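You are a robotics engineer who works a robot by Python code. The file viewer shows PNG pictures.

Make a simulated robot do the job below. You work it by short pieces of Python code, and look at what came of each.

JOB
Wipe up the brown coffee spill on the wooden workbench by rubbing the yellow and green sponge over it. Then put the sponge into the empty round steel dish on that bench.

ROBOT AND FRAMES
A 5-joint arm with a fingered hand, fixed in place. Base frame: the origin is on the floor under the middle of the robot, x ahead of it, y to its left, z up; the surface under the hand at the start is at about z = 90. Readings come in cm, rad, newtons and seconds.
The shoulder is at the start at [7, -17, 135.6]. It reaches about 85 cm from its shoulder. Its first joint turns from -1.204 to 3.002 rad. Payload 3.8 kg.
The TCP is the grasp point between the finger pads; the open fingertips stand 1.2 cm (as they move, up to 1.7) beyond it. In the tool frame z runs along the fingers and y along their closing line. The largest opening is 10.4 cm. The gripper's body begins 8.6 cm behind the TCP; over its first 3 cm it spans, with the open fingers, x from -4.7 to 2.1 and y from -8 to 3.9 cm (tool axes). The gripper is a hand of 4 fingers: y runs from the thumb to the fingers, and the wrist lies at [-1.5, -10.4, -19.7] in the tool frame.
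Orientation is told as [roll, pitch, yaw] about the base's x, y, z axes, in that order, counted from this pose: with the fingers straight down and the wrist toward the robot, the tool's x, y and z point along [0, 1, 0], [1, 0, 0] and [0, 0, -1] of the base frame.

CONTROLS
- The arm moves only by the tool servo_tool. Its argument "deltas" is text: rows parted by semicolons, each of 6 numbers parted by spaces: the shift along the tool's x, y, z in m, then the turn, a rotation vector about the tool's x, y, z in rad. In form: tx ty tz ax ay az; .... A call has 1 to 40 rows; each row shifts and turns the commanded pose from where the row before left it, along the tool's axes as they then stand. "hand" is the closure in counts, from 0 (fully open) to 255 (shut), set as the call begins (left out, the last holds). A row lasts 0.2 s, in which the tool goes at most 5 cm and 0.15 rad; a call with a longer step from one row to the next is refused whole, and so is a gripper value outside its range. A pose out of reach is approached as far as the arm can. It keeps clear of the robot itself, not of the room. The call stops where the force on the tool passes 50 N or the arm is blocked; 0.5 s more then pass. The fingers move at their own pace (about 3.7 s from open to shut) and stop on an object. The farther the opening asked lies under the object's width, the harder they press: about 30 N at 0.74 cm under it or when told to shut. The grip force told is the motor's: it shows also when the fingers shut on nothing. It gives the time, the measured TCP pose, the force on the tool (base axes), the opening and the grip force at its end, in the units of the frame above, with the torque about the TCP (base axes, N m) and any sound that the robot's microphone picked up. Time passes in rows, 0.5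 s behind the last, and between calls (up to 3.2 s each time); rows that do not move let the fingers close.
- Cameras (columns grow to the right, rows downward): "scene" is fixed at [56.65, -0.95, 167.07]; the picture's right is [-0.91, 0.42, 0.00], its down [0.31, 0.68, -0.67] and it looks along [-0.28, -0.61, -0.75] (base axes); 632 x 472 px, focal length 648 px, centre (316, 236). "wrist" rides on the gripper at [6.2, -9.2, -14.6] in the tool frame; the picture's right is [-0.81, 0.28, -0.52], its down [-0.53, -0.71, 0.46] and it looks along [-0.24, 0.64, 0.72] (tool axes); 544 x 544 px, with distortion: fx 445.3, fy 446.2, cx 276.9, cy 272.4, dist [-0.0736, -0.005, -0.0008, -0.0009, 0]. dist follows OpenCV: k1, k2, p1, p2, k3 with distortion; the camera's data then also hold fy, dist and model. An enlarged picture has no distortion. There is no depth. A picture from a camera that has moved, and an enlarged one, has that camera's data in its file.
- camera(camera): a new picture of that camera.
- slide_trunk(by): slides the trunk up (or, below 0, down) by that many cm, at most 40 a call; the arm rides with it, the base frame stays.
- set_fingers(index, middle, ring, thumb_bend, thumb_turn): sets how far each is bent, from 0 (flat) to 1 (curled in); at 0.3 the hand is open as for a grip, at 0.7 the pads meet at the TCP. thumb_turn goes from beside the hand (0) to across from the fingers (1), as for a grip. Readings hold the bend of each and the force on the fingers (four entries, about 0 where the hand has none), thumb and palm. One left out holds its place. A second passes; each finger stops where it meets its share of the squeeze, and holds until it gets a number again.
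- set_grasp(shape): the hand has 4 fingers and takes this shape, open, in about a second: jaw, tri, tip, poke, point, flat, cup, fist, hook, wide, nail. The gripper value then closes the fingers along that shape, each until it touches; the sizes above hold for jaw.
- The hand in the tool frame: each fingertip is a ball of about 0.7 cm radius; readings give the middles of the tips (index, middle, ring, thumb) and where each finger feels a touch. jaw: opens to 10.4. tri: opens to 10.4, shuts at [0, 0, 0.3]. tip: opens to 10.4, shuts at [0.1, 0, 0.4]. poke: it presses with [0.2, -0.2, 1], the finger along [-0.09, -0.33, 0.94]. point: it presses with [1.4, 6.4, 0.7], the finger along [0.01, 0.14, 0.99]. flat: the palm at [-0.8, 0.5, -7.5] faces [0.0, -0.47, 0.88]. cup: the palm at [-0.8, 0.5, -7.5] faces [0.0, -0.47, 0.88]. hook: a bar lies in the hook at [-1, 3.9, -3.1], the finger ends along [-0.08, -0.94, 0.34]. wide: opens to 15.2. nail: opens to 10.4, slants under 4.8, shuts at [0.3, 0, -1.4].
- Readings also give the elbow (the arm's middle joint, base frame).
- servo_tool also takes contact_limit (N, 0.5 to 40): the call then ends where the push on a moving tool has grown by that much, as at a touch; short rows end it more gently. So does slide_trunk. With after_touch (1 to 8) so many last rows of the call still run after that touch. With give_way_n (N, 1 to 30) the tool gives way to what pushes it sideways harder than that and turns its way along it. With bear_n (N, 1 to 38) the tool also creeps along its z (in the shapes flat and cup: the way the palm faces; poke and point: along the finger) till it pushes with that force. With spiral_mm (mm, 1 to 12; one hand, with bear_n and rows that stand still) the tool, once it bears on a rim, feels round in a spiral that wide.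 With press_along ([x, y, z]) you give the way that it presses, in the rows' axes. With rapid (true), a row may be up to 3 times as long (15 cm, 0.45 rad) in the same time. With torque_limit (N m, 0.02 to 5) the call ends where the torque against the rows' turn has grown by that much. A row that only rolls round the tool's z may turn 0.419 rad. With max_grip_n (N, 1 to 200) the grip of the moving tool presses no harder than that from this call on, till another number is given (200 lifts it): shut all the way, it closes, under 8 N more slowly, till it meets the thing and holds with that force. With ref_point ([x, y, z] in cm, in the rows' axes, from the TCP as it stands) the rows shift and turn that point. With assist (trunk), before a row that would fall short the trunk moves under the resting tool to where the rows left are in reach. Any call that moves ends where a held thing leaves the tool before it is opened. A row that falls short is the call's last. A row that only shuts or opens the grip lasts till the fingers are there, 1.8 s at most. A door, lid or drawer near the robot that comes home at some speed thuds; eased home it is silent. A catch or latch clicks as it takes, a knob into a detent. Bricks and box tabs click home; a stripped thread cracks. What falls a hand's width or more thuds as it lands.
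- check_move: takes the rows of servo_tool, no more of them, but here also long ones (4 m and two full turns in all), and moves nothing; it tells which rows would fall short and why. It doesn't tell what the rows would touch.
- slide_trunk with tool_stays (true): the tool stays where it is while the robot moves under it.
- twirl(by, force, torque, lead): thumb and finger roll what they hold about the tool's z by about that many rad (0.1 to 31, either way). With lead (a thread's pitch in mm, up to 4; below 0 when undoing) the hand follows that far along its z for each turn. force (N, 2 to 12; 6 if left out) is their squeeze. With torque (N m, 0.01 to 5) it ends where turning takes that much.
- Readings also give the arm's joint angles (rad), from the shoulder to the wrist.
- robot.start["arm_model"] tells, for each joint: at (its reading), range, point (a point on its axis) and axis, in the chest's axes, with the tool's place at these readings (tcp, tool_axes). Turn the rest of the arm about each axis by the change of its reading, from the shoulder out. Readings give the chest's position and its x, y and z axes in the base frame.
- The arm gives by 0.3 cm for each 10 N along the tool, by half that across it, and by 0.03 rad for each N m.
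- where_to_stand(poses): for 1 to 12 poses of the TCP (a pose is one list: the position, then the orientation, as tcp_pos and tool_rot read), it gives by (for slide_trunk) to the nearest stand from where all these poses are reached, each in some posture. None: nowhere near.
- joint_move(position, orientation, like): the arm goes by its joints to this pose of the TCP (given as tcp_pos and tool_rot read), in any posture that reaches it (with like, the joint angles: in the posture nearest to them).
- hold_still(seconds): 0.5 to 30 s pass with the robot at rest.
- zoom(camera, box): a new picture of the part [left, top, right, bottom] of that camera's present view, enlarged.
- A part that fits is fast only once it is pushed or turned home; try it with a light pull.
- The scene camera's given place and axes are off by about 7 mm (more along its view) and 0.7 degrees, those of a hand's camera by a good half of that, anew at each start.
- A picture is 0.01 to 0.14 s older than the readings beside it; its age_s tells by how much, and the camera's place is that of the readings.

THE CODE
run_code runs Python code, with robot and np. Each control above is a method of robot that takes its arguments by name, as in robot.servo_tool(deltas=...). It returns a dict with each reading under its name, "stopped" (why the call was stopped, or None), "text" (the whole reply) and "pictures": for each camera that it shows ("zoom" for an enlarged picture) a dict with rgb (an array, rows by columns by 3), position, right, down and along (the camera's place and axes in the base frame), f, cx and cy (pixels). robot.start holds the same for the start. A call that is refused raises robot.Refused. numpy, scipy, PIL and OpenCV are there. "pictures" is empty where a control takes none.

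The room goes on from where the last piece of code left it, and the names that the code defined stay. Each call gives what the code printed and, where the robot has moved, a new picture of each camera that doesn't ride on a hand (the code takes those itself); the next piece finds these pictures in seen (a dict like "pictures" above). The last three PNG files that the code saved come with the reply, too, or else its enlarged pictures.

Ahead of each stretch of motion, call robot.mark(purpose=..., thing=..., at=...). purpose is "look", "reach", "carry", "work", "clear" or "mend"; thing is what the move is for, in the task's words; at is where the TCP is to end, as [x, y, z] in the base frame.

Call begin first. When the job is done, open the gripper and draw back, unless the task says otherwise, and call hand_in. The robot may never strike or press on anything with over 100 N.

Request:
begin()

```text
The code runs in /workdir/runs/start0.
clock: 0.0
tcp_pos: [40.6, -26.25, 102.78]
tool_rot: [0.0, 0.001, -0.001]
force: [0.3, 0.0, 0.6]
moment: [-0.04, 0.02, 0.0]
finger_gap: 10.36
grasp_force: 0.1
shape: jaw
bend: [0.3, 0.3, 0.3, 0.3, 0.97]
finger forces: [0.1, 0.1, 0.0, 0.0, 0.1, 0.0]
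fingertips: [[0.62, 5.8, 0.29], [-1.08, 5.85, 0.45], [-2.77, 5.94, 0.04], [0.01, -5.91, 0.18]]
joint angles: [-0.925, 2.353, 0.0, 2.395, 0.0, -0.824, 2.353]
elbow: [27.53, -41.03, 147.37]
trunk travel left (down, up): [-80.9, 13.1]
chest position: [0.06, 0.01, 135.61]
chest axes: [[1.0, 0.0, 0.0], [0.0, 1.0, 0.0002], [0.0, -0.0002, 1.0]]
at 0 s; pictures: scene
```

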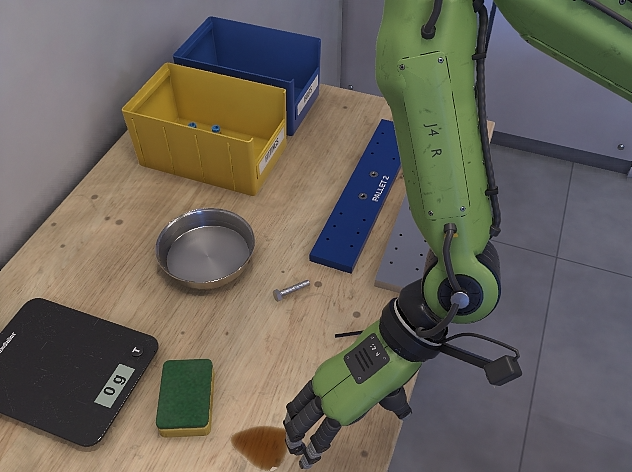

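```python
from PIL import Image
import json
print({k:v for k,v in robot.start.items() if k!='pictures'})
s=robot.camera(camera='scene'); w=robot.camera(camera='wrist')
S=s['pictures']['scene']; W=w['pictures']['wrist']
print({k:v for k,v in S.items() if k!='rgb'}); print({k:v for k,v in W.items() if k!='rgb'})
Image.fromarray(S['rgb']).resize((1264,944),Image.LANCZOS).save('s0.png')
Image.fromarray(W['rgb']).resize((1088,1088),Image.LANCZOS).save('w0.png')
z=robot.zoom(camera='scene',box=[130,322,330,472]); Z=z['pictures']['zoom']
print({k:v for k,v in Z.items() if k!='rgb'},Z['rgb'].shape)
Image.fromarray(Z['rgb']).save('z0.png')
```

```text
{'stopped': None, 'text': 'clock: 0.0\ntcp_pos: [40.6, -26.25, 102.78]\ntool_rot: [0.0, 0.001, -0.001]\nforce: [0.3, 0.0, 0.6]\nmoment: [-0.04, 0.02, 0.0]\nfinger_gap: 10.36\ngrasp_force: 0.1\nshape: jaw\nbend: [0.3, 0.3, 0.3, 0.3, 0.97]\nfinger forces: [0.1, 0.1, 0.0, 0.0, 0.1, 0.0]\nfingertips: [[0.62, 5.8, 0.29], [-1.08, 5.85, 0.45], [-2.77, 5.94, 0.04], [0.01, -5.91, 0.18]]\njoint angles: [-0.925, 2.353, 0.0, 2.395, 0.0, -0.824, 2.353]\nelbow: [27.53, -41.03, 147.37]\ntrunk travel left (down, up): [-80.9, 13.1]\nchest position: [0.06, 0.01, 135.61]\nchest axes: [[1.0, 0.0, 0.0], [0.0, 1.0, 0.0002], [0.0, -0.0002, 1.0]]', 'clock': 0.0, 'tcp_pos': [40.6, -26.25, 102.78], 'tool_rot': [0.0, 0.001, -0.001], 'force': [0.3, 0.0, 0.6], 'moment': [-0.04, 0.02, 0.0], 'finger_gap': 10.36, 'grasp_force': 0.1, 'shape': 'jaw', 'bend': [0.3, 0.3, 0.3, 0.3, 0.97], 'finger forces': [0.1, 0.1, 0.0, 0.0, 0.1, 0.0], 'fingertips': [[0.62, 5.8, 0.29], [-1.08, 5.85, 0.45], [-2.77, 5.94, 0.04], [0.01, -5.91, 0.18]], 'joint angles': [-0.925, 2.353, 0.0, 2.395, 0.0, -0.824, 2.353], 'elbow': [27.53, -41.03, 147.37], 'trunk travel left (down, up)': [-80.9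, 13.1], 'chest position': [0.06, 0.01, 135.61], 'chest axes': [[1.0, 0.0, 0.0], [0.0, 1.0, 0.0002], [0.0, -0.0002, 1.0]], 'arm_model': {'at': [-0.92485, 2.35288, 0.0, 2.39512, 0.0, -0.82432, 2.35288], 'range': [[-1.15192, 2.96706], [-0.40143, 2.56563], [0.0, 0.0], [0.03491, 2.51327], [0.0, 0.0], [-2.00713, 2.00713], [-3.00197, 3.00197]], 'point': [[6.99, -10.01, 0.01], [6.99, -16.93, 0.01], [12.73, -24.15, 4.33], [27.89, -41.01, 12.05], [30.29, -37.72, 3.42], [30.2, -27.68, -13.03], [33.51, -27.68, -17.42]], 'axis': [[0.0, -1.0, 0.0002], [-0.6019, 0.0002, 0.7985], [0.0, 0.0, 0.0], [0.5665, 0.7049, 0.4269], [0.0, 0.0, 0.0], [0.5665, 0.7049, 0.4269], [0.6019, -0.0001, -0.7986]], 'slides': [False, False, False, False, False, False, False], 'tcp': [40.65, -26.18, -32.76], 'tool_axes': [[-0.0001, 1.0, -0.0002], [1.0, 0.0001, 0.0001], [0.0001, -0.0002, -1.0]]}}
{'position': array([ 56.65,  -0.95, 167.07]), 'right': array([-0.9093,  0.4162,  0.    ]), 'down': array([ 0.3104,  0.6782, -0.6661]), 'along': array([-0.2773, -0.6057, -0.7458]), 'f': 648.4, 'cx': 316.0, 'cy': 236.0, 'age_s': 0.023}
{'position': array([ 31.37, -20.02, 117.57]), 'right': array([ 0.2757, -0.8107,  0.5165]), 'down': array([-0.7122, -0.5332, -0.4567]), 'along': array([ 0.6456, -0.242 , -0.7244]), 'f': 445.3, 'cx': 276.9, 'cy': 272.4, 'fy': 446.2, 'dist': array([-0.0736, -0.005 , -0.0008, -0.0009,  0.    ]), 'model': 'radial', 'age_s': 0.045}
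{'position': array([ 56.65,  -0.95, 167.07]), 'right': array([-0.9093,  0.4162,  0.    ]), 'down': array([ 0.3104,  0.6782, -0.6661]), 'along': array([-0.2773, -0.6057, -0.7458]), 'f': 2040.3, 'cx': 586.6, 'cy': -270.6, 'age_s': 0.023} (472, 632, 3)
at 0 s; pictures: s0.png, w0.png, z0.png
```

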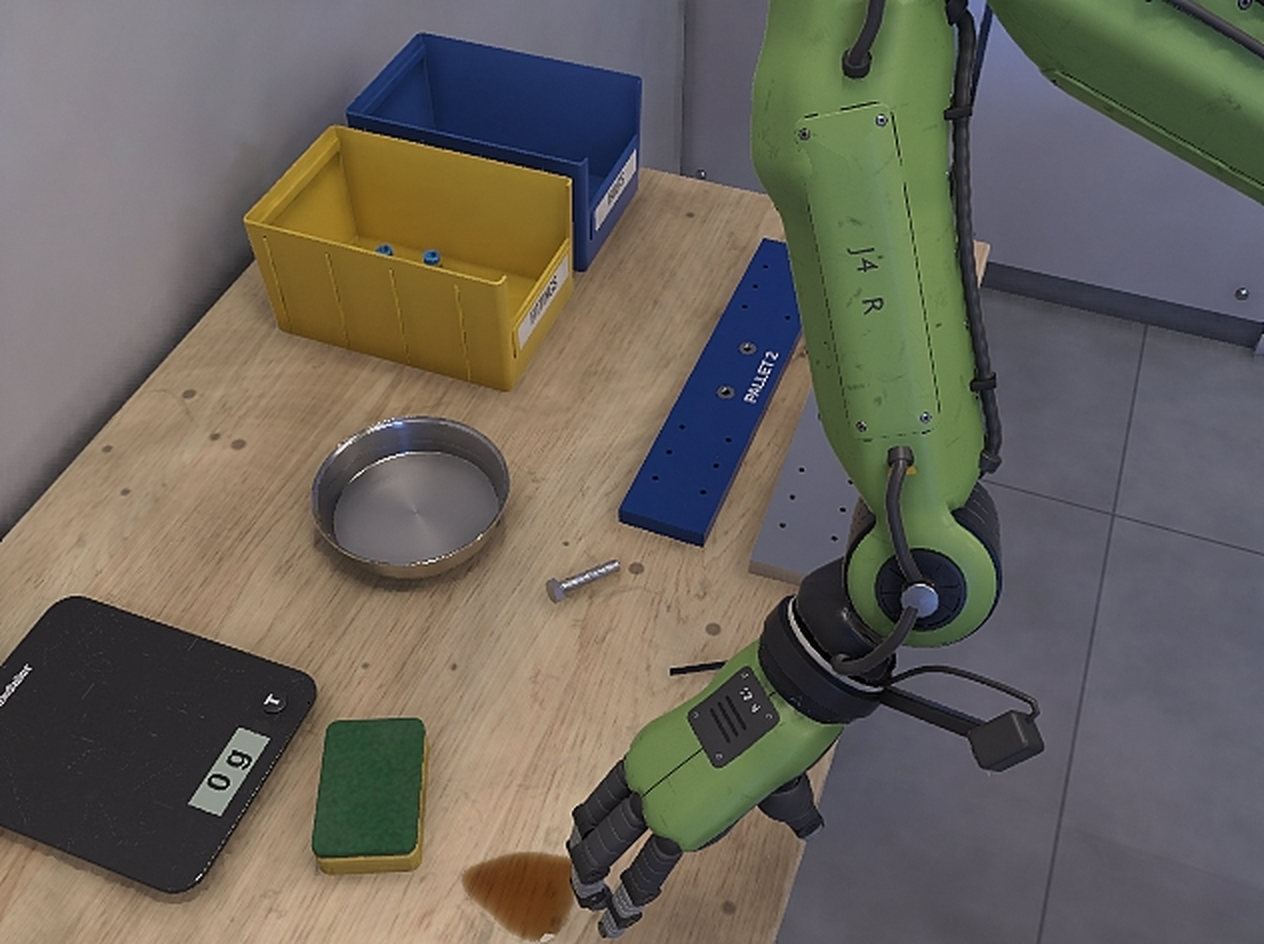

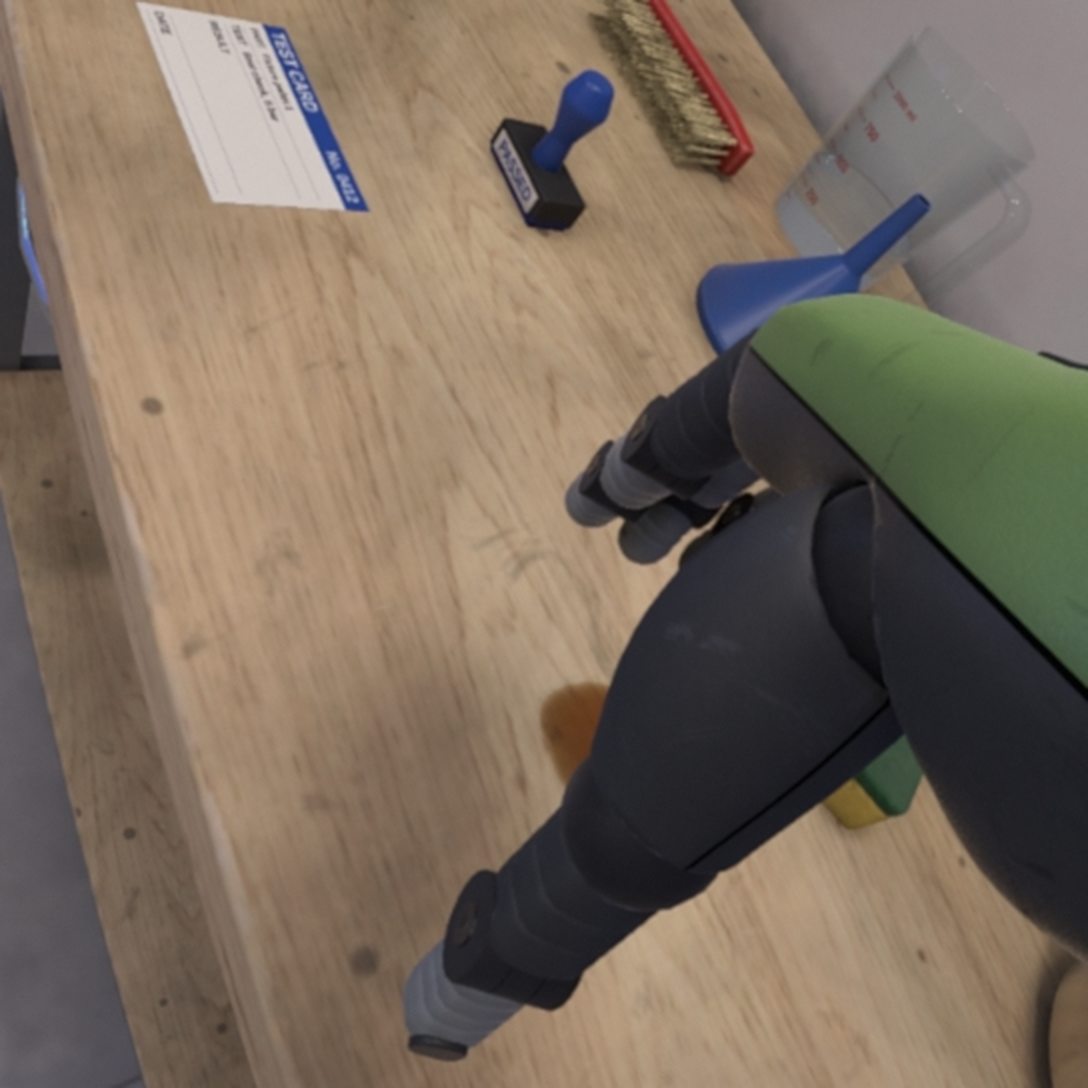

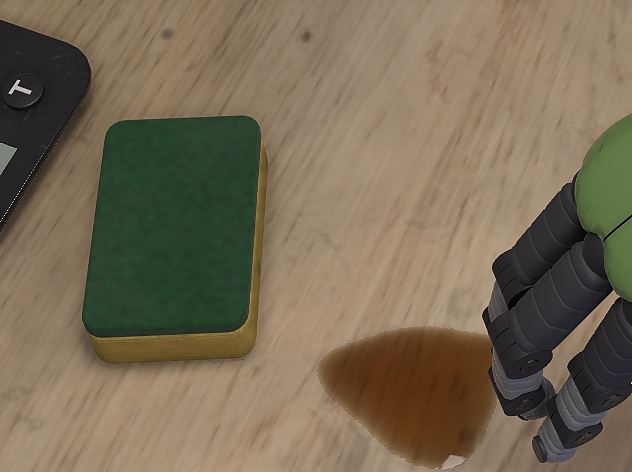

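```python
import cv2
from scipy.spatial.transform import Rotation as Rot
np.set_printoptions(precision=3,suppress=True,linewidth=150)
def ray(C,u,v):
    if 'dist' in C and C.get('dist') is not None:
        K=np.array([[C['f'],0,C['cx']],[0,C.get('fy',C['f']),C['cy']],[0,0,1]])
        x,y=cv2.undistortPoints(np.array([[[u,v]]],float),K,np.array(C['dist'],float))[0,0]
    else: x,y=(u-C['cx'])/C['f'],(v-C['cy'])/C['f']
    d=x*np.array(C['right'])+y*np.array(C['down'])+np.array(C['along'])
    return np.array(C['position']),d/np.linalg.norm(d)
def hit(C,u,v,z=90):
    p,d=ray(C,u,v); return p+d*(z-p[2])/d[2]
def proj(C,P):
    q=np.array(P,float)-C['position']; x,y=q@C['right']/(q@C['along']),q@C['down']/(q@C['along'])
    if 'dist' in C and C.get('dist') is not None:
        k1,k2,p1,p2,k3=C['dist']; r=x*x+y*y; g=1+k1*r+k2*r*r
        x,y=x*g+2*p1*x*y+p2*(r+2*x*x), y*g+p1*(r+2*y*y)+2*p2*x*y
    return np.array([C['cx']+C['f']*x,C['cy']+C.get('fy',C['f'])*y])
def tri(*rs):
    A=np.zeros((3,3));b=np.zeros(3)
    for p,d in rs:
        M=np.eye(3)-np.outer(d,d);A+=M;b+=M@p
    X=np.linalg.solve(A,b)
    return X,[np.linalg.norm(np.cross(X-p,d)) for p,d in rs]
print('knot',hit(S,364,454),hit(W,181.3,480.7),tri(ray(S,364,454),ray(W,181.3,480.7)))
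print('knot2',hit(Z,306,36),hit(W,460.5,477.5),tri(ray(Z,306,36),ray(W,460.5,477.5)))
print('knot3',hit(Z,167,34),hit(W,481,431),tri(ray(Z,167,34),ray(W,481,431)))
for z_ in (92.5,93,93.5):
  print(z_,[hit(Z,u,v,z_) for u,v in [(106,121),(262,114),(247,329),(80,334)]])
print('bottom',[hit(Z,u,v,90) for u,v in [(95,364),(254,357),(269,150)]])
print('spill',[hit(Z,u,v,90) for u,v in [(318,370),(350,343),(420,326),(490,336),(497,400),(480,445),(450,468),(400,455),(350,415)]])
print('spill W',[hit(W,u/2,v/2,90) for u,v in [(607,684),(570,686),(542,715),(550,755),(566,782)]])
print('sponge W',[hit(W,u/2,v/2,90) for u,v in [(850,829),(825,805),(885,820)]],[hit(W,u/2,v/2,93) for u,v in [(898,815),(860,780),(921,775)]])
z=robot.zoom(camera='scene',box=[140,190,280,300]); ZD=z['pictures']['zoom']; Image.fromarray(ZD['rgb']).save('zd.png')
z=robot.zoom(camera='scene',box=[130,350,250,440]); ZS=z['pictures']['zoom']; Image.fromarray(ZS['rgb']).save('zs.png')
z=robot.zoom(camera='wrist',box=[390,350,544,504]); ZW=z['pictures']['zoom']; Image.fromarray(ZW['rgb']).save('zw.png')
```

```text
knot [ 37.556 -28.517  90.   ] [ 37.781 -28.348  90.   ] (array([ 37.677, -28.267,  90.499]), [np.float64(0.06764584268451324), np.float64(0.06764584268451192)])
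knot2 [ 47.029 -52.065  90.   ] [ 47.602 -52.177  90.   ] (array([ 47.172, -51.496,  90.697]), [np.float64(0.1017824938754038), np.float64(0.10178249387538499)])
knot3 [ 52.642 -54.751  90.   ] [ 53.288 -54.915  90.   ] (array([ 52.726, -54.16 ,  90.699]), [np.float64(0.09558778306249593), np.float64(0.09558778306249364)])
92.5 [array([ 56.348, -49.907,  92.5  ]), array([ 50.307, -47.511,  92.5  ]), array([ 53.899, -38.622,  92.5  ]), array([ 59.849, -41.119,  92.5  ])]
93 [array([ 56.35 , -49.579,  93.   ]), array([ 50.349, -47.199,  93.   ]), array([ 53.918, -38.37 ,  93.   ]), array([ 59.827, -40.85 ,  93.   ])]
93.5 [array([ 56.352, -49.25 ,  93.5  ]), array([ 50.392, -46.887,  93.5  ]), array([ 53.936, -38.117,  93.5  ]), array([ 59.806, -40.58 ,  93.5  ])]
bottom [array([ 59.75 , -40.985,  90.   ]), array([ 53.927, -38.641,  90.   ]), array([ 50.387, -47.263,  90.   ])]
spill [array([ 51.797, -37.071,  90.   ]), array([ 50.255, -37.607,  90.   ]), array([ 47.449, -37.116,  90.   ]), array([ 45.058, -35.553,  90.   ]), array([ 45.838, -32.99 ,  90.   ]), array([ 47.135, -31.606,  90.   ]), array([ 48.524, -31.253,  90.   ]), array([ 50.082, -32.523,  90.   ]), array([ 51.281, -34.816,  90.   ])]
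spill W [array([ 51.221, -33.499,  90.   ]), array([ 50.196, -31.972,  90.   ]), array([ 48.401, -31.244,  90.   ]), array([ 47.089, -32.068,  90.   ]), array([ 46.446, -33.02 ,  90.   ])]
sponge W [array([ 51.447, -47.273,  90.   ]), array([ 51.853, -45.646,  90.   ]), array([ 52.951, -49.447,  90.   ])] [array([ 51.203, -47.002,  93.   ]), array([ 51.695, -44.657,  93.   ]), array([ 53.854, -48.358,  93.   ])]
at 0 s; pictures: zd.png, zs.png, zw.png
```

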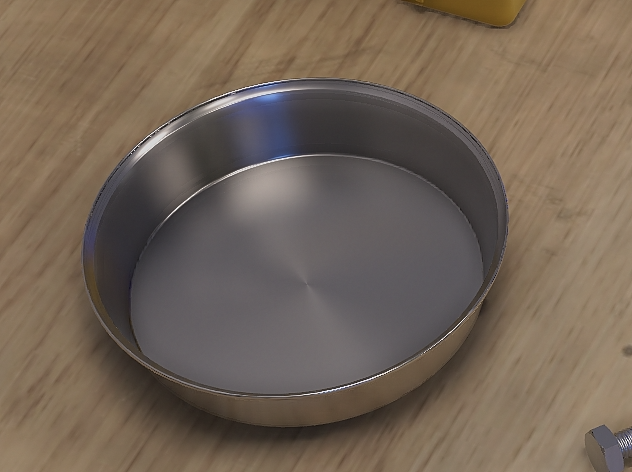

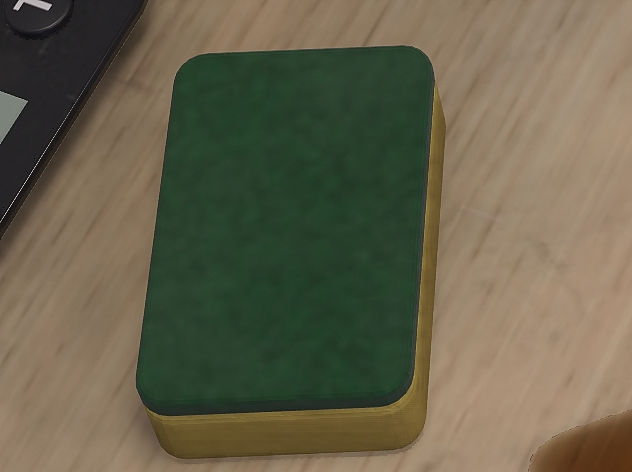

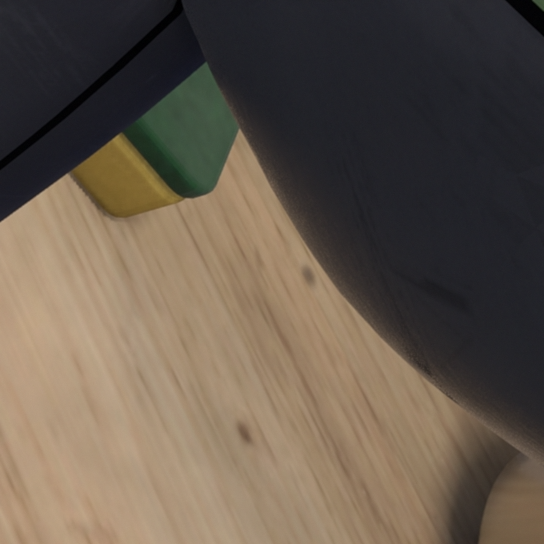

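```python
from scipy.optimize import least_squares
rim=[(82,255),(100,190),(150,135),(230,91),(320,77),(400,89),(470,132),(505,195),(507,240),(485,298),(430,350),(360,383),(280,397),(200,387),(140,358),(98,312)]
def fitc(P):
    P=np.array(P)[:,:2]
    r=least_squares(lambda c:np.linalg.norm(P-c[:2],axis=1)-c[2],[*P.mean(0),7]);return r.x,np.abs(r.fun).max()
for z_ in (92.5,93,93.5,94,94.5): print(z_,fitc([hit(ZD,u,v,z_) for u,v in rim]))
for z_ in (90.2,90.7): 
    print('floor centre',hit(ZD,306,284,z_),fitc([hit(ZD,u,v,z_) for u,v in [(131,295),(150,238),(200,190),(270,160),(330,154),(400,167),(460,208),(483,265)]]))
print('scale',[hit(S,u/2,v/2,92) for u,v in [(75,596),(315,680),(190,888),(0,825)]])
print('bolt',hit(S,276,295),hit(S,309,283),'black thing',hit(S,335,336),hit(S,362,333))
print('pallet',hit(S,310,260,91),hit(S,351,272,90),'grey',hit(S,375,285,90))
print('bin',hit(S,140,165),hit(S,255,195),hit(S,286,147))
print('edge',hit(S,388,470),hit(S,410,400),hit(W,130,500),hit(W,50,200))
am=robot.start['arm_model']; J=[0,1,3,5,6]
q0=np.array(am['at'])[J]; rng=np.array(am['range'])[J]; PT=np.array(am['point'])[J]; AX=np.array(am['axis'])[J]; AX/=np.linalg.norm(AX,axis=1)[:,None]
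R0=np.array([[0,1,0],[1,0,0],[0,0,-1.]]).T
chest0=np.array(robot.start['chest position'])
def fk(q,h=0):
    p=np.array(am['tcp'],float);R=np.array(am['tool_axes']).T
    for i in range(4,-1,-1):
        M=Rot.from_rotvec(AX[i]*(q[i]-q0[i])).as_matrix()
        p=PT[i]+M@(p-PT[i]);R=M@R
    return p+chest0+[0,0,h],R
def rpy2R(r): return Rot.from_euler('xyz',r).as_matrix()@R0
def R2rpy(R): return Rot.from_matrix(R@R0.T).as_euler('xyz')
def ik6(p,R,qi=None,h=0):
    qi=q0 if qi is None else qi
    def f(x):
        a,B=fk(x[:5],x[5]);return np.r_[a-p,20*Rot.from_matrix(B@R.T).as_rotvec()]
    r=least_squares(f,np.r_[qi,h],bounds=(np.r_[rng[:,0],-80],np.r_[rng[:,1],13]));return r.x,np.abs(r.fun).max()
for name,p in [('start',[40.6,-26.25,102.78]),('sponge',[55.2,-43.9,92]),('spill',[48.5,-34.5,92]),('dish',[48,-66,93])]:
    for yaw in (-1.0,-0.8,-0.6,-0.5,-0.385,-0.3,-0.2,-0.1,0,0.2):
        print(name,yaw,*ik6(np.array(p),rpy2R([0,0,yaw])))
```

```text
92.5 (array([ 44.875, -67.152,   7.53 ]), np.float64(0.07083976401324499))
93 (array([ 44.954, -66.708,   7.479]), np.float64(0.07036477563271681))
93.5 (array([ 45.032, -66.264,   7.429]), np.float64(0.06988978728214956))
94 (array([ 45.111, -65.82 ,   7.378]), np.float64(0.06941479893878011))
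94.5 (array([ 45.19 , -65.376,   7.328]), np.float64(0.06893981057559628))
floor centre [ 45.044 -66.547  90.2  ] (array([ 44.975, -66.596,   6.328]), np.float64(0.028761267601561613))
floor centre [ 45.12 -66.12  90.7 ] (array([ 45.051, -66.169,   6.287]), np.float64(0.028574190249232245))
scale [array([ 69.906, -67.685,  92.   ]), array([ 56.189, -53.659,  92.   ]), array([ 66.993, -42.417,  92.   ]), array([ 76.921, -51.47 ,  92.   ])]
bolt [ 38.208 -55.394  90.   ] [ 32.873 -55.401  90.   ] black thing [ 33.391 -45.356  90.   ] [ 29.724 -44.224  90.   ]
pallet [ 31.236 -58.655  91.   ] [ 26.212 -54.666  90.   ] grey [ 24.067 -50.957  90.   ]
bin [ 49.265 -91.773  90.   ] [ 33.499 -76.274  90.   ] [ 23.927 -85.52   90.   ]
edge [ 35.843 -25.546  90.   ] [ 28.781 -32.462  90.   ] [ 35.656 -25.996  90.   ] [ 50.001 -11.965  90.   ]
start -1.0 [-1.095  2.249  2.46  -1.204  3.002  2.084] 5.571958556847783
start -0.8 [-1.144  2.39   2.407 -1.156  3.002  3.443] 4.1196897211693715
start -0.6 [-1.152  2.497  2.386 -1.12   3.     3.584] 2.4888771349425016
start -0.5 [-1.152  2.523  2.376 -1.1    2.944  3.755] 1.8795269139249937
start -0.385 [-1.152  2.552  2.363 -1.072  2.879  3.989] 1.1411807451369347
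start -0.3 [-1.152  2.566  2.352 -1.046  2.824  4.235] 0.5724025634702044
start -0.2 [-1.121  2.565  2.356 -1.006  2.737  3.657] 1.96244604944588e-11
start -0.1 [-0.999  2.442  2.393 -0.916  2.525  1.13 ] 1.4210854715202004e-14
start 0 [-0.925  2.343  2.396 -0.825  2.344 -0.015] 1.6472509251413073e-14
start 0.2 [-0.847  2.2    2.36  -0.64   2.045 -0.562] 1.4210854715202004e-14
sponge -1.0 [-1.152  2.299  1.675 -0.508  3.002 -5.945] 6.052907911320665
sponge -0.8 [-1.152  2.341  1.639 -0.436  3.002 -6.344] 3.502697625008173
sponge -0.6 [-1.152  2.365  1.613 -0.381  2.868 -6.371] 2.023771460757576
sponge -0.5 [-1.152  2.376  1.596 -0.346  2.799 -6.388] 1.3079277872019022
sponge -0.385 [-1.152  2.389  1.575 -0.298  2.719 -6.423] 0.5089183048731142
sponge -0.3 [-1.142  2.391  1.562 -0.255  2.651 -6.746] 2.8681056685561834e-09
sponge -0.2 [-1.051  2.337  1.581 -0.177  2.505 -9.316] 1.4210854715202004e-14
sponge -0.1 [ -0.981   2.295   1.581  -0.09    2.377 -11.363] 6.466710618911129e-15
sponge 0 [ -0.925   2.263   1.568   0.003   2.263 -13.114] 1.0649073494158654e-10
sponge 0.2 [ -0.842   2.226   1.515   0.208   2.071 -16.316] 1.4210854715202004e-14
spill -1.0 [-1.12   2.286  2.071 -0.864  3.002 -5.685] 6.013634783858679
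spill -0.8 [-1.152  2.375  2.024 -0.805  3.002 -4.957] 3.7231305221315685
spill -0.6 [-1.152  2.421  2.002 -0.758  2.923 -4.91 ] 2.088620944031869
spill -0.5 [-1.152  2.437  1.99  -0.73   2.859 -4.791] 1.4235354335516242
spill -0.385 [-1.152  2.454  1.974 -0.692  2.783 -4.633] 0.6863171184883903
spill -0.3 [-1.152  2.467  1.96  -0.66   2.726 -4.506] 0.16433742804930065
spill -0.2 [-1.068  2.405  1.985 -0.592  2.573 -6.539] 6.410438852702469e-13
spill -0.1 [-0.985  2.332  1.998 -0.51   2.414 -8.412] 1.0423215281163202e-11
spill 0 [-0.925  2.274  1.994 -0.423  2.274 -9.655] 1.4210854715202004e-14
spill 0.2 [ -0.848   2.195   1.956  -0.237   2.04  -11.227] 1.4210854715202004e-14
dish -1.0 [-1.152  1.982  1.202 -0.118  2.817 -6.171] 3.8162558662231034
dish -0.8 [-1.152  2.003  1.152 -0.017  2.681 -6.756] 2.163789053678935
dish -0.6 [-1.152  2.024  1.087  0.112  2.543 -7.624] 0.564101795453041
dish -0.5 [-1.133  2.023  1.057  0.187  2.456 -8.5  ] 7.387737672306202e-13
dish -0.385 [ -1.065   1.991   1.034   0.286   2.316 -10.391] 5.643275780943702e-14
dish -0.3 [ -1.024   1.975   1.007   0.369   2.225 -11.794] 2.447542198199039e-10
dish -0.2 [ -0.985   1.965   0.966   0.475   2.129 -13.561] 5.953052628805007e-13
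dish -0.1 [ -0.952   1.964   0.913   0.593   2.044 -15.575] 1.5205614545266144e-12
dish 0 [ -0.925   1.971   0.847   0.724   1.971 -18.017] 7.105427357601002e-15
dish 0.2 [ -0.874   2.035   0.611   1.094   1.879 -26.931] 4.973799150320701e-13
at 0 s; pictures: none, as the robot has not moved
```

```python
from PIL import ImageDraw
def pose(r): return np.array(r['tcp_pos'],float), rpy2R(r['tool_rot'])
def tips(r):
    p,R=pose(r); return [p+R@np.array(t) for t in r['fingertips']]
def draw(C,pts,name,sc=1,rad=0.7,polys=()):
    im=Image.fromarray(C['rgb']); im=im.resize((im.width*sc,im.height*sc),Image.LANCZOS); d=ImageDraw.Draw(im)
    for P in pts:
        u,v=(proj(C,P)+0)*sc; r_=rad*C['f']/((P-C['position'])@C['along'])*sc
        d.ellipse([u-r_,v-r_,u+r_,v+r_],outline='red')
    for poly in polys:
        d.line([tuple(proj(C,P)*sc) for P in list(poly)+[poly[0]]],fill='cyan')
    im.save(name)
z=robot.zoom(camera='scene',box=[245,392,351,472]); ZF=z['pictures']['zoom']
draw(ZF,tips(robot.start),'f.png'); draw(W,tips(robot.start),'fw.png',2)
# sponge edges
for zt in (93,93.5):
    E={'left':[(173,85),(137,375)],'far':[(200,53),(405,45)],'right':[(433,80),(412,365)],'near':[(170,403),(380,396)]}
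    L={k:np.array([hit(ZS,u,v,zt) for u,v in e]) for k,e in E.items()}
    for k,l in L.items(): print(k,l.mean(0),np.arctan2(*(l[1]-l[0])[[1,0]]))
    a=-0.385; ey=np.array([np.cos(a),np.sin(a),0]); ex=np.array([-np.sin(a),np.cos(a),0])
    y1,y2=L['left'].mean(0)@ey,L['right'].mean(0)@ey; x1,x2=L['near'].mean(0)@ex,L['far'].mean(0)@ex
    print(zt,'w',y1-y2,'l',x1-x2,'c',ey*(y1+y2)/2+ex*(x1+x2)/2)
print('scale edge',hit(ZS,0,240,91.5),hit(ZS,145,15,91.5))
def rows_from(p,R,wps):
    out=[]
    for p2,R2 in wps:
        t=R.T@(np.array(p2)-p)/100; a=Rot.from_matrix(R.T@R2).as_rotvec()
        out.append(' '.join('%.5f'%v for v in np.r_[t,a])); p,R=np.array(p2,float),R2
    return '; '.join(out)
def seg(p,R,p2,R2,n,ease=True):
    a=Rot.from_matrix(R.T@R2).as_rotvec(); o=[]
    for i in range(1,n+1):
        s=i/n
        if ease: s=s*s*(3-2*s)
        o.append((p+(np.array(p2)-p)*s,R@Rot.from_rotvec(a*s).as_matrix()))
    return o
p,R=pose(robot.start)
for yaw in (-0.385,-0.33,-0.28):
    Rg=rpy2R([0,0,yaw]); a=np.array([55.4,-43.2,99]); b=np.array([55.4,-43.2,92.6])
    wp=seg(p,R,a,Rg,4,False)+seg(a,Rg,b,Rg,3,False)
    print(yaw,robot.check_move(deltas=rows_from(p,R,wp))['text'])
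    print(robot.where_to_stand(poses=[[55.4,-43.2,92.6,0,0,yaw]])['text'])
```

```text
left [ 58.076 -45.208  93.   ] 1.1897499726748242
far [ 53.427 -48.422  93.   ] 2.7573017863258333
right [ 52.178 -42.723  93.   ] 1.183282962268008
near [ 56.759 -39.723  93.   ] 2.747915458764684
93 w 6.3991791153063105 l 9.313999601002141 c [ 55.085 -44.069   0.   ]
left [ 58.066 -44.91   93.5  ] 1.1897499726748244
far [ 53.449 -48.101  93.5  ] 2.757301786325834
right [ 52.208 -42.441  93.5  ] 1.183282962268008
near [ 56.758 -39.461  93.5  ] 2.747915458764684
93.5 w 6.355982280452082 l 9.25112664568283 c [ 55.096 -43.778   0.   ]
scale edge [ 61.665 -47.304  91.5  ] [ 56.743 -52.031  91.5  ]
-0.385 would fall short: row 1, 2, 3, 4, 5, 6, 7 (row 1: the arm can't take that pose from this posture; short by 3.8 cm and 0.07 rad; no clear posture reaches the last pose from here; with assist the robot looks for a place from which the rows are in reach)
fingertips at the last pose, as now bent (base frame): [[61.1, -44.8, 92.4], [60.5, -46.4, 92.3], [59.9, -47.9, 92.7], [50.0, -40.9, 92.5]]
by: None
-0.33 would fall short: row 1, 2, 3, 4, 5, 6, 7 (row 1: the arm can't take that pose from this posture; short by 3.8 cm and 0.052 rad; no clear posture reaches the last pose from here; with assist the robot looks for a place from which the rows are in reach)
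fingertips at the last pose, as now bent (base frame): [[61.2, -44.4, 92.4], [60.7, -46.1, 92.3], [60.2, -47.7, 92.7], [49.9, -41.2, 92.5]]
by: None
-0.28 would fall short: row 1, 2, 3, 5, 6, 7 (row 1: the arm can't take that pose from this posture; short by 3.8 cm and 0.052 rad; no clear posture reaches the last pose from here; it does with the tool turned by [-0.14, -0.506, 0.0] rad about the base axes; with assist the robot looks for a place from which the rows are in reach)
fingertips at the last pose, as now bent (base frame): [[61.2, -44.2, 92.4], [60.8, -45.8, 92.3], [60.4, -47.5, 92.7], [49.8, -41.5, 92.5]]
by: None
at 0 s; pictures: scene, f.png, fw.png
```

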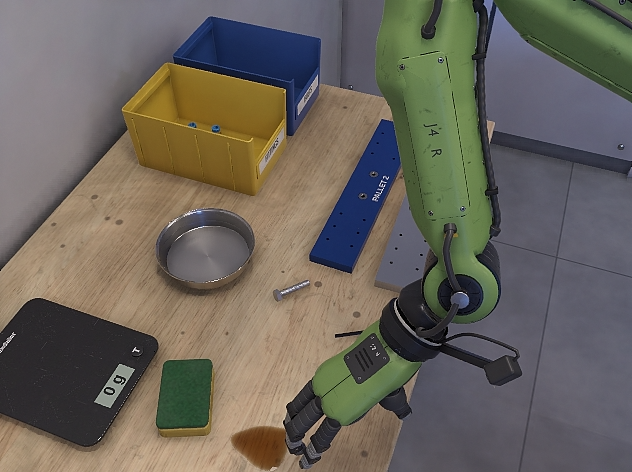

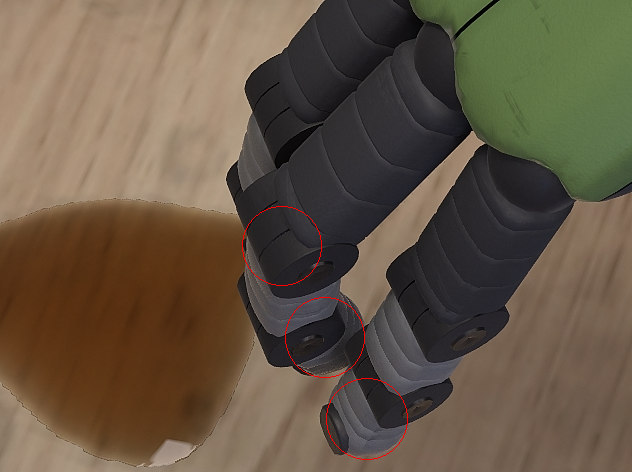

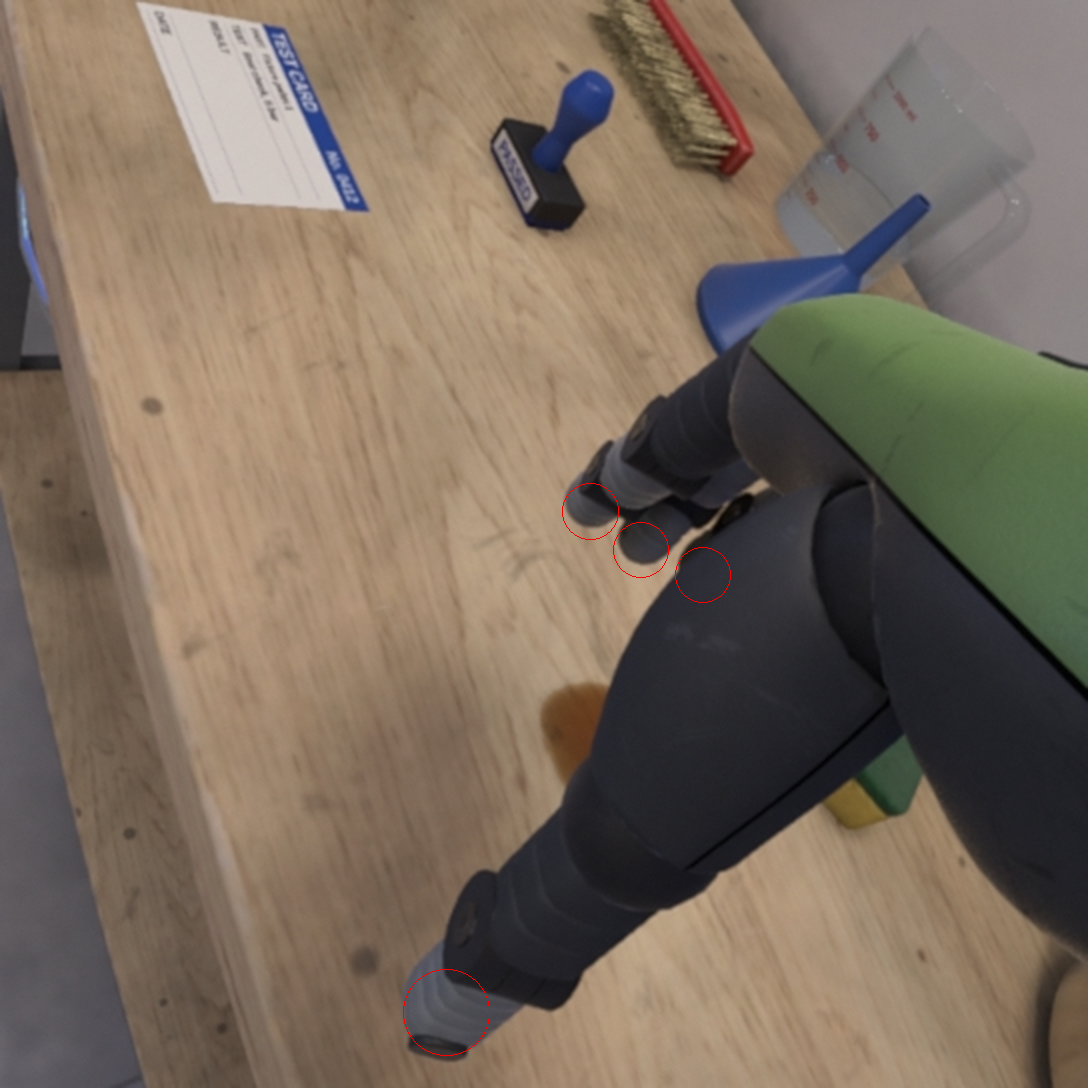

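```python
def chk(wps,p_=None,R_=None):
    t=robot.check_move(deltas=rows_from(p if p_ is None else p_,R if R_ is None else R_,wps)); return t['text'].split('\nfingertips')[0]
for d in ([0,0,-2],[0,0,-5],[0,0,-10],[0,0,5],[3,0,0],[10,0,0],[0,-3,0],[0,-10,0],[3.7,-4.2,-1],[14.8,-17,-3.8],[14.8,-17,-10]):
    print(d,ik6(p+d,R)[0],chk([(p+d,R)]))
for name,P in [('sponge',[55.4,-43.2,92.6]),('spill',[48.5,-34.5,92.6]),('dish',[45,-66,93])]:
    for yaw in (-0.3,-0.25,-0.2,-0.15,-0.1,0,0.2,0.5,0.8,1.185):
        print(name,yaw,robot.where_to_stand(poses=[P+[0,0,yaw]])['text'],*ik6(np.array(P),rpy2R([0,0,yaw])))
```

```text
[0, 0, -2] [-0.926  2.346  2.395 -0.825  2.347 -1.977] would fall short: row 1 (row 1: the arm can't take that pose from this posture; short by 1.8 cm and 0.0 rad; no clear posture reaches the last pose from here; with assist the robot looks for a place from which the rows are in reach)
[0, 0, -5] [-0.926  2.346  2.395 -0.825  2.347 -4.977] would fall short: row 1 (row 1: the arm can't take that pose from this posture; short by 4.8 cm and 0.0 rad; the last pose is in reach with the trunk moved by -5.0 cm; with assist the robot looks for a place from which the rows are in reach)
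[0, 0, -10] [-0.926  2.346  2.395 -0.825  2.347 -9.977] would fall short: row 1 (row 1: the arm can't take that pose from this posture; short by 9.8 cm and 0.0 rad; the last pose is in reach with the trunk moved by -10.0 cm; with assist the robot looks for a place from which the rows are in reach)
[0, 0, 5] [-0.926  2.346  2.395 -0.825  2.347  5.023] would fall short: row 1 (row 1: the arm can't take that pose from this posture; short by 4.9 cm and 0.0 rad; the last pose is in reach with the trunk moved by 5.0 cm; with assist the robot looks for a place from which the rows are in reach)
[3, 0, 0] [-0.927  2.455  2.309 -0.739  2.456 -0.3  ] every row is in reach
[10, 0, 0] [-0.864  2.566  2.114 -0.49   2.572 -3.338] would fall short: row 1 (row 1: joint 2 at its end (1 is at the shoulder); short by 4.5 cm and 0.017 rad; no clear posture reaches the last pose from here; with assist the robot looks for a place from which the rows are in reach)
[0, -3, 0] [-0.926  2.177  2.32  -0.75   2.178  1.718] would fall short: row 1 (row 1: the arm can't take that pose from this posture; short by 2.6 cm and 0.0 rad; no clear posture reaches the last pose from here; with assist the robot looks for a place from which the rows are in reach)
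[0, -10, 0] [-0.926  1.905  2.106 -0.536  1.906  5.616] would fall short: row 1 (row 1: the arm can't take that pose from this posture; short by 9.6 cm and 0.0 rad; no clear posture reaches the last pose from here; with assist the robot looks for a place from which the rows are in reach)
[3.7, -4.2, -1] [-0.926  2.275  2.198 -0.628  2.276  0.336] every row is in reach
[14.8, -17, -3.8] [-0.926  2.28   1.579 -0.009  2.281 -6.2  ] would fall short: row 1 (row 1: the arm can't take that pose from this posture; short by 11.5 cm and 0.0 rad; no clear posture reaches the last pose from here; with assist the robot looks for a place from which the rows are in reach)
[14.8, -17, -10] [ -0.926   2.28    1.579  -0.009   2.281 -12.4  ] would fall short: row 1 (row 1: the arm can't take that pose from this posture; short by 22.2 cm and 0.0 rad; no clear posture reaches the last pose from here; with assist the robot looks for a place from which the rows are in reach)
sponge -0.3 by: None [-1.15   2.412  1.57  -0.269  2.673 -5.961] 1.7529757164983454e-13
sponge -0.25 by: None [-1.099  2.382  1.584 -0.231  2.596 -7.406] 3.144038288011254e-11
sponge -0.2 by: None [-1.055  2.356  1.592 -0.191  2.524 -8.666] 2.1316282072803006e-14
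sponge -0.15 by: -10.0 [-1.017  2.333  1.594 -0.148  2.457 -9.787] 5.598419536607461e-13
sponge -0.1 by: None [ -0.982   2.313   1.593  -0.104   2.395 -10.801] 2.842170943040401e-14
sponge 0 by: None [ -0.925   2.28    1.581  -0.011   2.28  -12.615] 6.972271040707796e-11
sponge 0.2 by: None [ -0.839   2.241   1.53    0.194   2.086 -15.896] 1.4210854715202004e-14
sponge 0.5 by: None [ -0.745   2.241   1.402   0.546   1.866 -21.703] 1.4616379879850584e-14
sponge 0.8 by: None [ -0.598   2.355   1.121   1.093   1.778 -36.477] 0.13897230944250105
sponge 1.185 by: None [ -0.66    2.382   1.084   1.24    1.442 -34.709] 1.8994215434096744
spill -0.3 by: None [-1.152  2.467  1.96  -0.66   2.726 -3.906] 0.16433742624647263
spill -0.25 by: None [-1.122  2.448  1.967 -0.631  2.663 -4.619] 1.0317619601510158e-12
spill -0.2 by: None [-1.068  2.405  1.985 -0.592  2.573 -5.939] 8.349441621463277e-13
spill -0.15 by: None [-1.023  2.366  1.994 -0.552  2.491 -6.978] 7.105427357601002e-15
spill -0.1 by: None [-0.985  2.332  1.998 -0.51   2.414 -7.812] 9.357815149392091e-12
spill 0 by: None [-0.925  2.274  1.994 -0.423  2.274 -9.055] 7.105427357601002e-15
spill 0.2 by: None [ -0.848   2.195   1.956  -0.237   2.04  -10.627] 1.4210854715202004e-14
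spill 0.5 by: None [ -0.787   2.153   1.863   0.06    1.771 -12.477] 2.1316282072803006e-14
spill 0.8 by: None [ -0.75    2.175   1.752   0.371   1.564 -15.081] 2.28283170145005e-10
spill 1.185 by: None [ -0.701   2.265   1.596   0.787   1.35  -20.735] 2.1316282072803006e-14
dish -0.3 by: None [-1.007  1.892  1.077  0.305  2.14  -8.916] 2.042670979800778e-13
dish -0.25 by: None [-0.989  1.886  1.058  0.355  2.091 -9.57 ] 1.4210854715202004e-14
dish -0.2 by: -10.0 [ -0.973   1.881   1.037   0.408   2.044 -10.257] 1.7084448120654656e-14
dish -0.15 by: None [ -0.959   1.879   1.015   0.462   2.    -10.986] 1.4210854715202004e-14
dish -0.1 by: None [ -0.946   1.878   0.99    0.517   1.959 -11.768] 1.4210854715202004e-14
dish 0 by: None [ -0.925   1.883   0.936   0.635   1.883 -13.538] 8.904677804322509e-15
dish 0.2 by: None [ -0.891   1.916   0.793   0.905   1.759 -18.405] 1.4210854715202004e-14
dish 0.5 by: None [ -0.846   2.024   0.491   1.372   1.627 -30.062] 0.5452208250671787
dish 0.8 by: None [ -0.871   2.037   0.488   1.47    1.376 -29.509] 1.8387218548973077
dish 1.185 by: None [ -0.971   2.079   0.447   1.607   1.036 -28.103] 3.2846848787477168
at 0 s; pictures: scene
```

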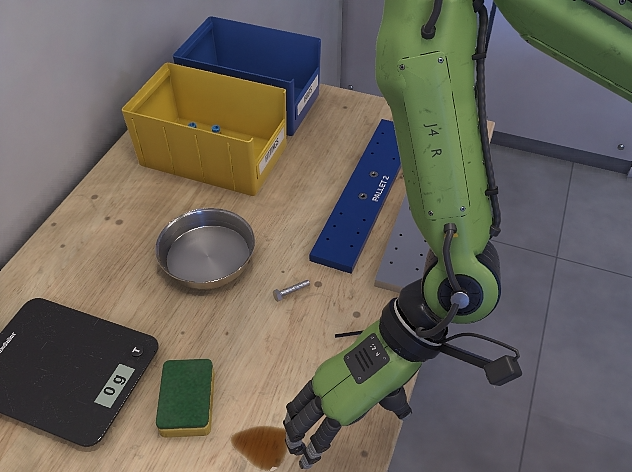

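```python
yawS=-0.385; ey=np.array([np.cos(yawS),np.sin(yawS),0]); ex=np.array([-np.sin(yawS),np.cos(yawS),0])
cS=np.array([55.15,-43.8,0])
def ikgrasp(P,q0min,wt=(1,3)):
    def f(x):
        a,B=fk(x[:5],x[5]); return np.r_[10*(a-P),100*(B[:,1]@ex),wt[0]*B[2,0],wt[1]*B[2,1]]
    lo=np.r_[rng[:,0],-80]; lo[0]=q0min
    return least_squares(f,np.r_[q0,0],bounds=(lo,np.r_[rng[:,1],13])).x
G=cS+0.4*ex+[0,0,92.7]
for qm in (-1.15,-1.13,-1.11,-1.08):
    x=ikgrasp(G,qm); a,B=fk(x[:5],x[5]); print(qm,x,a,R2rpy(B),B[2])
x=ikgrasp(G,-1.12); qg,hg=x[:5],x[5]
def sm(s): return s*s*(3-2*s)
n=11
wp=[fk(q0+(qg-q0)*sm(i/n),0) for i in range(n+1)]
for a,B in wp: print(a,R2rpy(B))
print(robot.check_move(deltas=rows_from(*wp[0],wp[1:]))['text'])
```

```text
-1.15 [-1.15   2.397  1.573 -0.28   2.759 -5.827] [ 55.3   -43.429  92.7  ] [ 0.056 -0.003 -0.385] [ 0.056  0.003 -0.998]
-1.13 [-1.13   2.383  1.581 -0.27   2.75  -6.388] [ 55.3   -43.429  92.7  ] [ 0.068 -0.004 -0.385] [ 0.068  0.004 -0.998]
-1.11 [-1.11   2.369  1.588 -0.26   2.741 -6.946] [ 55.3   -43.429  92.7  ] [ 0.081 -0.005 -0.385] [ 0.081  0.005 -0.997]
-1.08 [-1.08   2.348  1.598 -0.244  2.727 -7.78 ] [ 55.3   -43.429  92.7  ] [ 0.101 -0.007 -0.385] [ 0.101  0.007 -0.995]
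[ 40.71 -26.17 102.85] [-0. -0.  0.]
[ 41.102 -26.515 102.637] [ 0.002  0.    -0.009]
[ 42.165 -27.482 102.084] [ 0.007  0.001 -0.035]
[ 43.726 -28.984 101.34 ] [ 0.014  0.002 -0.073]
[ 45.603 -30.923 100.56 ] [ 0.023  0.003 -0.119]
[ 47.621 -33.176  99.882] [ 0.032  0.003 -0.171]
[ 49.619 -35.581  99.398] [ 0.042  0.003 -0.223]
[ 51.459 -37.955  99.145] [ 0.052  0.001 -0.273]
[ 53.029 -40.105  99.1  ] [ 0.06  -0.    -0.317]
[ 54.24  -41.846  99.189] [ 0.068 -0.002 -0.353]
[ 55.021 -43.007  99.31 ] [ 0.072 -0.004 -0.376]
[ 55.3   -43.429  99.367] [ 0.074 -0.005 -0.385]
every row is in reach
fingertips at the last pose, as now bent (base frame): [[60.8, -45.1, 99.1], [60.3, -46.7, 98.9], [59.7, -48.3, 99.2], [49.8, -41.2, 99.1]]
at 0 s; pictures: scene
```

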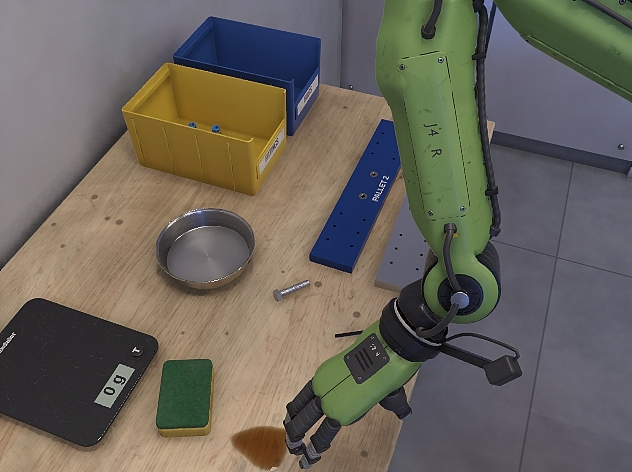

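```python
Rg=fk(qg)[1]; up=Rg[2].copy()   # world up in the tool frame
def ik5(P,h,up_,qi):
    def f(q):
        a,B=fk(q,h); return np.r_[a-P,30*(B@up_)[:2]]
    r=least_squares(f,qi,bounds=(rng[:,0],rng[:,1])); return r.x,np.abs(r.fun).max()
for P in ([55.3,-43.4,95],[48.5,-34.3,95],[48.5,-34.3,92.7],[43.5,-34.3,92.7],[53.5,-34.3,92.7],[48.5,-29.3,92.7],[48.5,-39.3,92.7],[52.5,-30.3,92.7],[44.5,-30.3,92.7],[44.5,-38.3,92.7],[48.5,-34.3,99],[47,-50,99],[45,-66,99],[45,-66,93]):
    q,e=ik5(np.array(P,float),hg,up,qg); print(P,q,round(e,3),R2rpy(fk(q)[1]))
```

```text
[55.3, -43.4, 95] [-1.038  2.327  1.598 -0.19   2.612] 0.0 [ 0.074 -0.005 -0.293]
[48.5, -34.3, 95] [-0.926  2.262  2.002 -0.446  2.4  ] 0.0 [ 0.074 -0.005 -0.116]
[48.5, -34.3, 92.7] [-1.036  2.366  2.002 -0.587  2.637] 0.0 [ 0.074 -0.005 -0.277]
[43.5, -34.3, 92.7] [-0.94   2.095  2.127 -0.6    2.267] 0.0 [ 0.074 -0.005 -0.16 ]
[53.5, -34.3, 92.7] [-1.097  2.52   1.834 -0.471  2.812] 0.0 [ 0.074 -0.005 -0.297]
[48.5, -29.3, 92.7] [-1.079  2.56   2.08  -0.695  2.824] 0.0 [ 0.074 -0.005 -0.265]
[48.5, -39.3, 92.7] [-0.985  2.19   1.89  -0.428  2.431] 0.0 [ 0.074 -0.005 -0.244]
[52.5, -30.3, 92.7] [-1.074  2.566  1.943 -0.547  2.83 ] 0.759 [ 0.079 -0.001 -0.262]
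[44.5, -30.3, 92.7] [-1.051  2.406  2.195 -0.793  2.684] 0.0 [ 0.074 -0.005 -0.284]
[44.5, -38.3, 92.7] [-0.862  1.939  1.842 -0.022  1.758] 0.0 [ 0.074 -0.005  0.291]
[48.5, -34.3, 99] [-0.775  2.141  1.839  0.121  1.845] 0.0 [ 0.074 -0.005  0.454]
[47, -50, 99] [-0.853  1.976  1.284  0.704  1.582] 0.0 [ 0.074 -0.005  0.56 ]
[45, -66, 99] [-0.931  1.869  0.963  0.564  2.047] 0.0 [ 0.074 -0.005 -0.167]
[45, -66, 93] [-1.086  1.921  1.133  0.127  2.461] 0.0 [ 0.074 -0.005 -0.589]
at 0 s; pictures: none, as the robot has not moved
```

```python
robot.mark(purpose='reach',thing='yellow and green sponge',at=[round(float(v),1) for v in G])
r=robot.servo_tool(deltas=rows_from(*wp[0],wp[1:]),hand=38)
print(r['text'], r['pictures'].keys())
qn=np.array(r['joint angles'])[J]; print(qn,qg,fk(qn,r['chest position'][2]-chest0[2])[0])
W1=robot.camera(camera='wrist')['pictures']['wrist']
def box(c,ex,ey,z): return [c+ex*a*4.65+ey*b*3.2+[0,0,z] for a,b in [(1,1),(1,-1),(-1,-1),(-1,1)]]
draw(W1,tips(r),'w1.png',2,polys=[box(cS,ex,ey,93.3),box(cS,ex,ey,90.3)])
Z1=robot.zoom(camera='scene',box=[200,382,320,472])['pictures']['zoom']; Image.fromarray(Z1['rgb']).save('z1.png')
```

```text
clock: 2.7
tcp_pos: [55.15, -43.43, 99.22]
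tool_rot: [0.073, -0.004, -0.382]
force: [0.7, 0.8, -0.9]
moment: [-0.02, 0.0, -0.01]
finger_gap: 9.08
grasp_force: 0.0
shape: jaw
bend: [0.35, 0.36, 0.36, 0.35, 0.98]
finger forces: [0.0, 0.0, 0.0, 0.0, 0.0, 0.0]
fingertips: [[0.62, 5.17, 0.37], [-1.05, 5.11, 0.47], [-2.69, 5.28, -0.07], [0.05, -5.22, 0.31]]
joint angles: [-1.121, 2.375, 0.0, 1.585, 0.0, -0.264, 2.742]
elbow: [30.48, -40.38, 143.53]
joints allow a turn about the tool's z of: [0.0, 0.0]
trunk travel left (down, up): [-80.9, 13.1]
chest position: [0.05, 0.0, 135.61]
chest axes: [[1.0, 0.0, 0.0], [0.0, 1.0, 0.0003], [0.0, -0.0003, 1.0]] dict_keys([])
[-1.121  2.375  1.585 -0.264  2.742] [-1.12   2.376  1.584 -0.265  2.745] [ 55.192 -43.438  99.28 ]
at 3 s; pictures: scene, w1.png, z1.png
```

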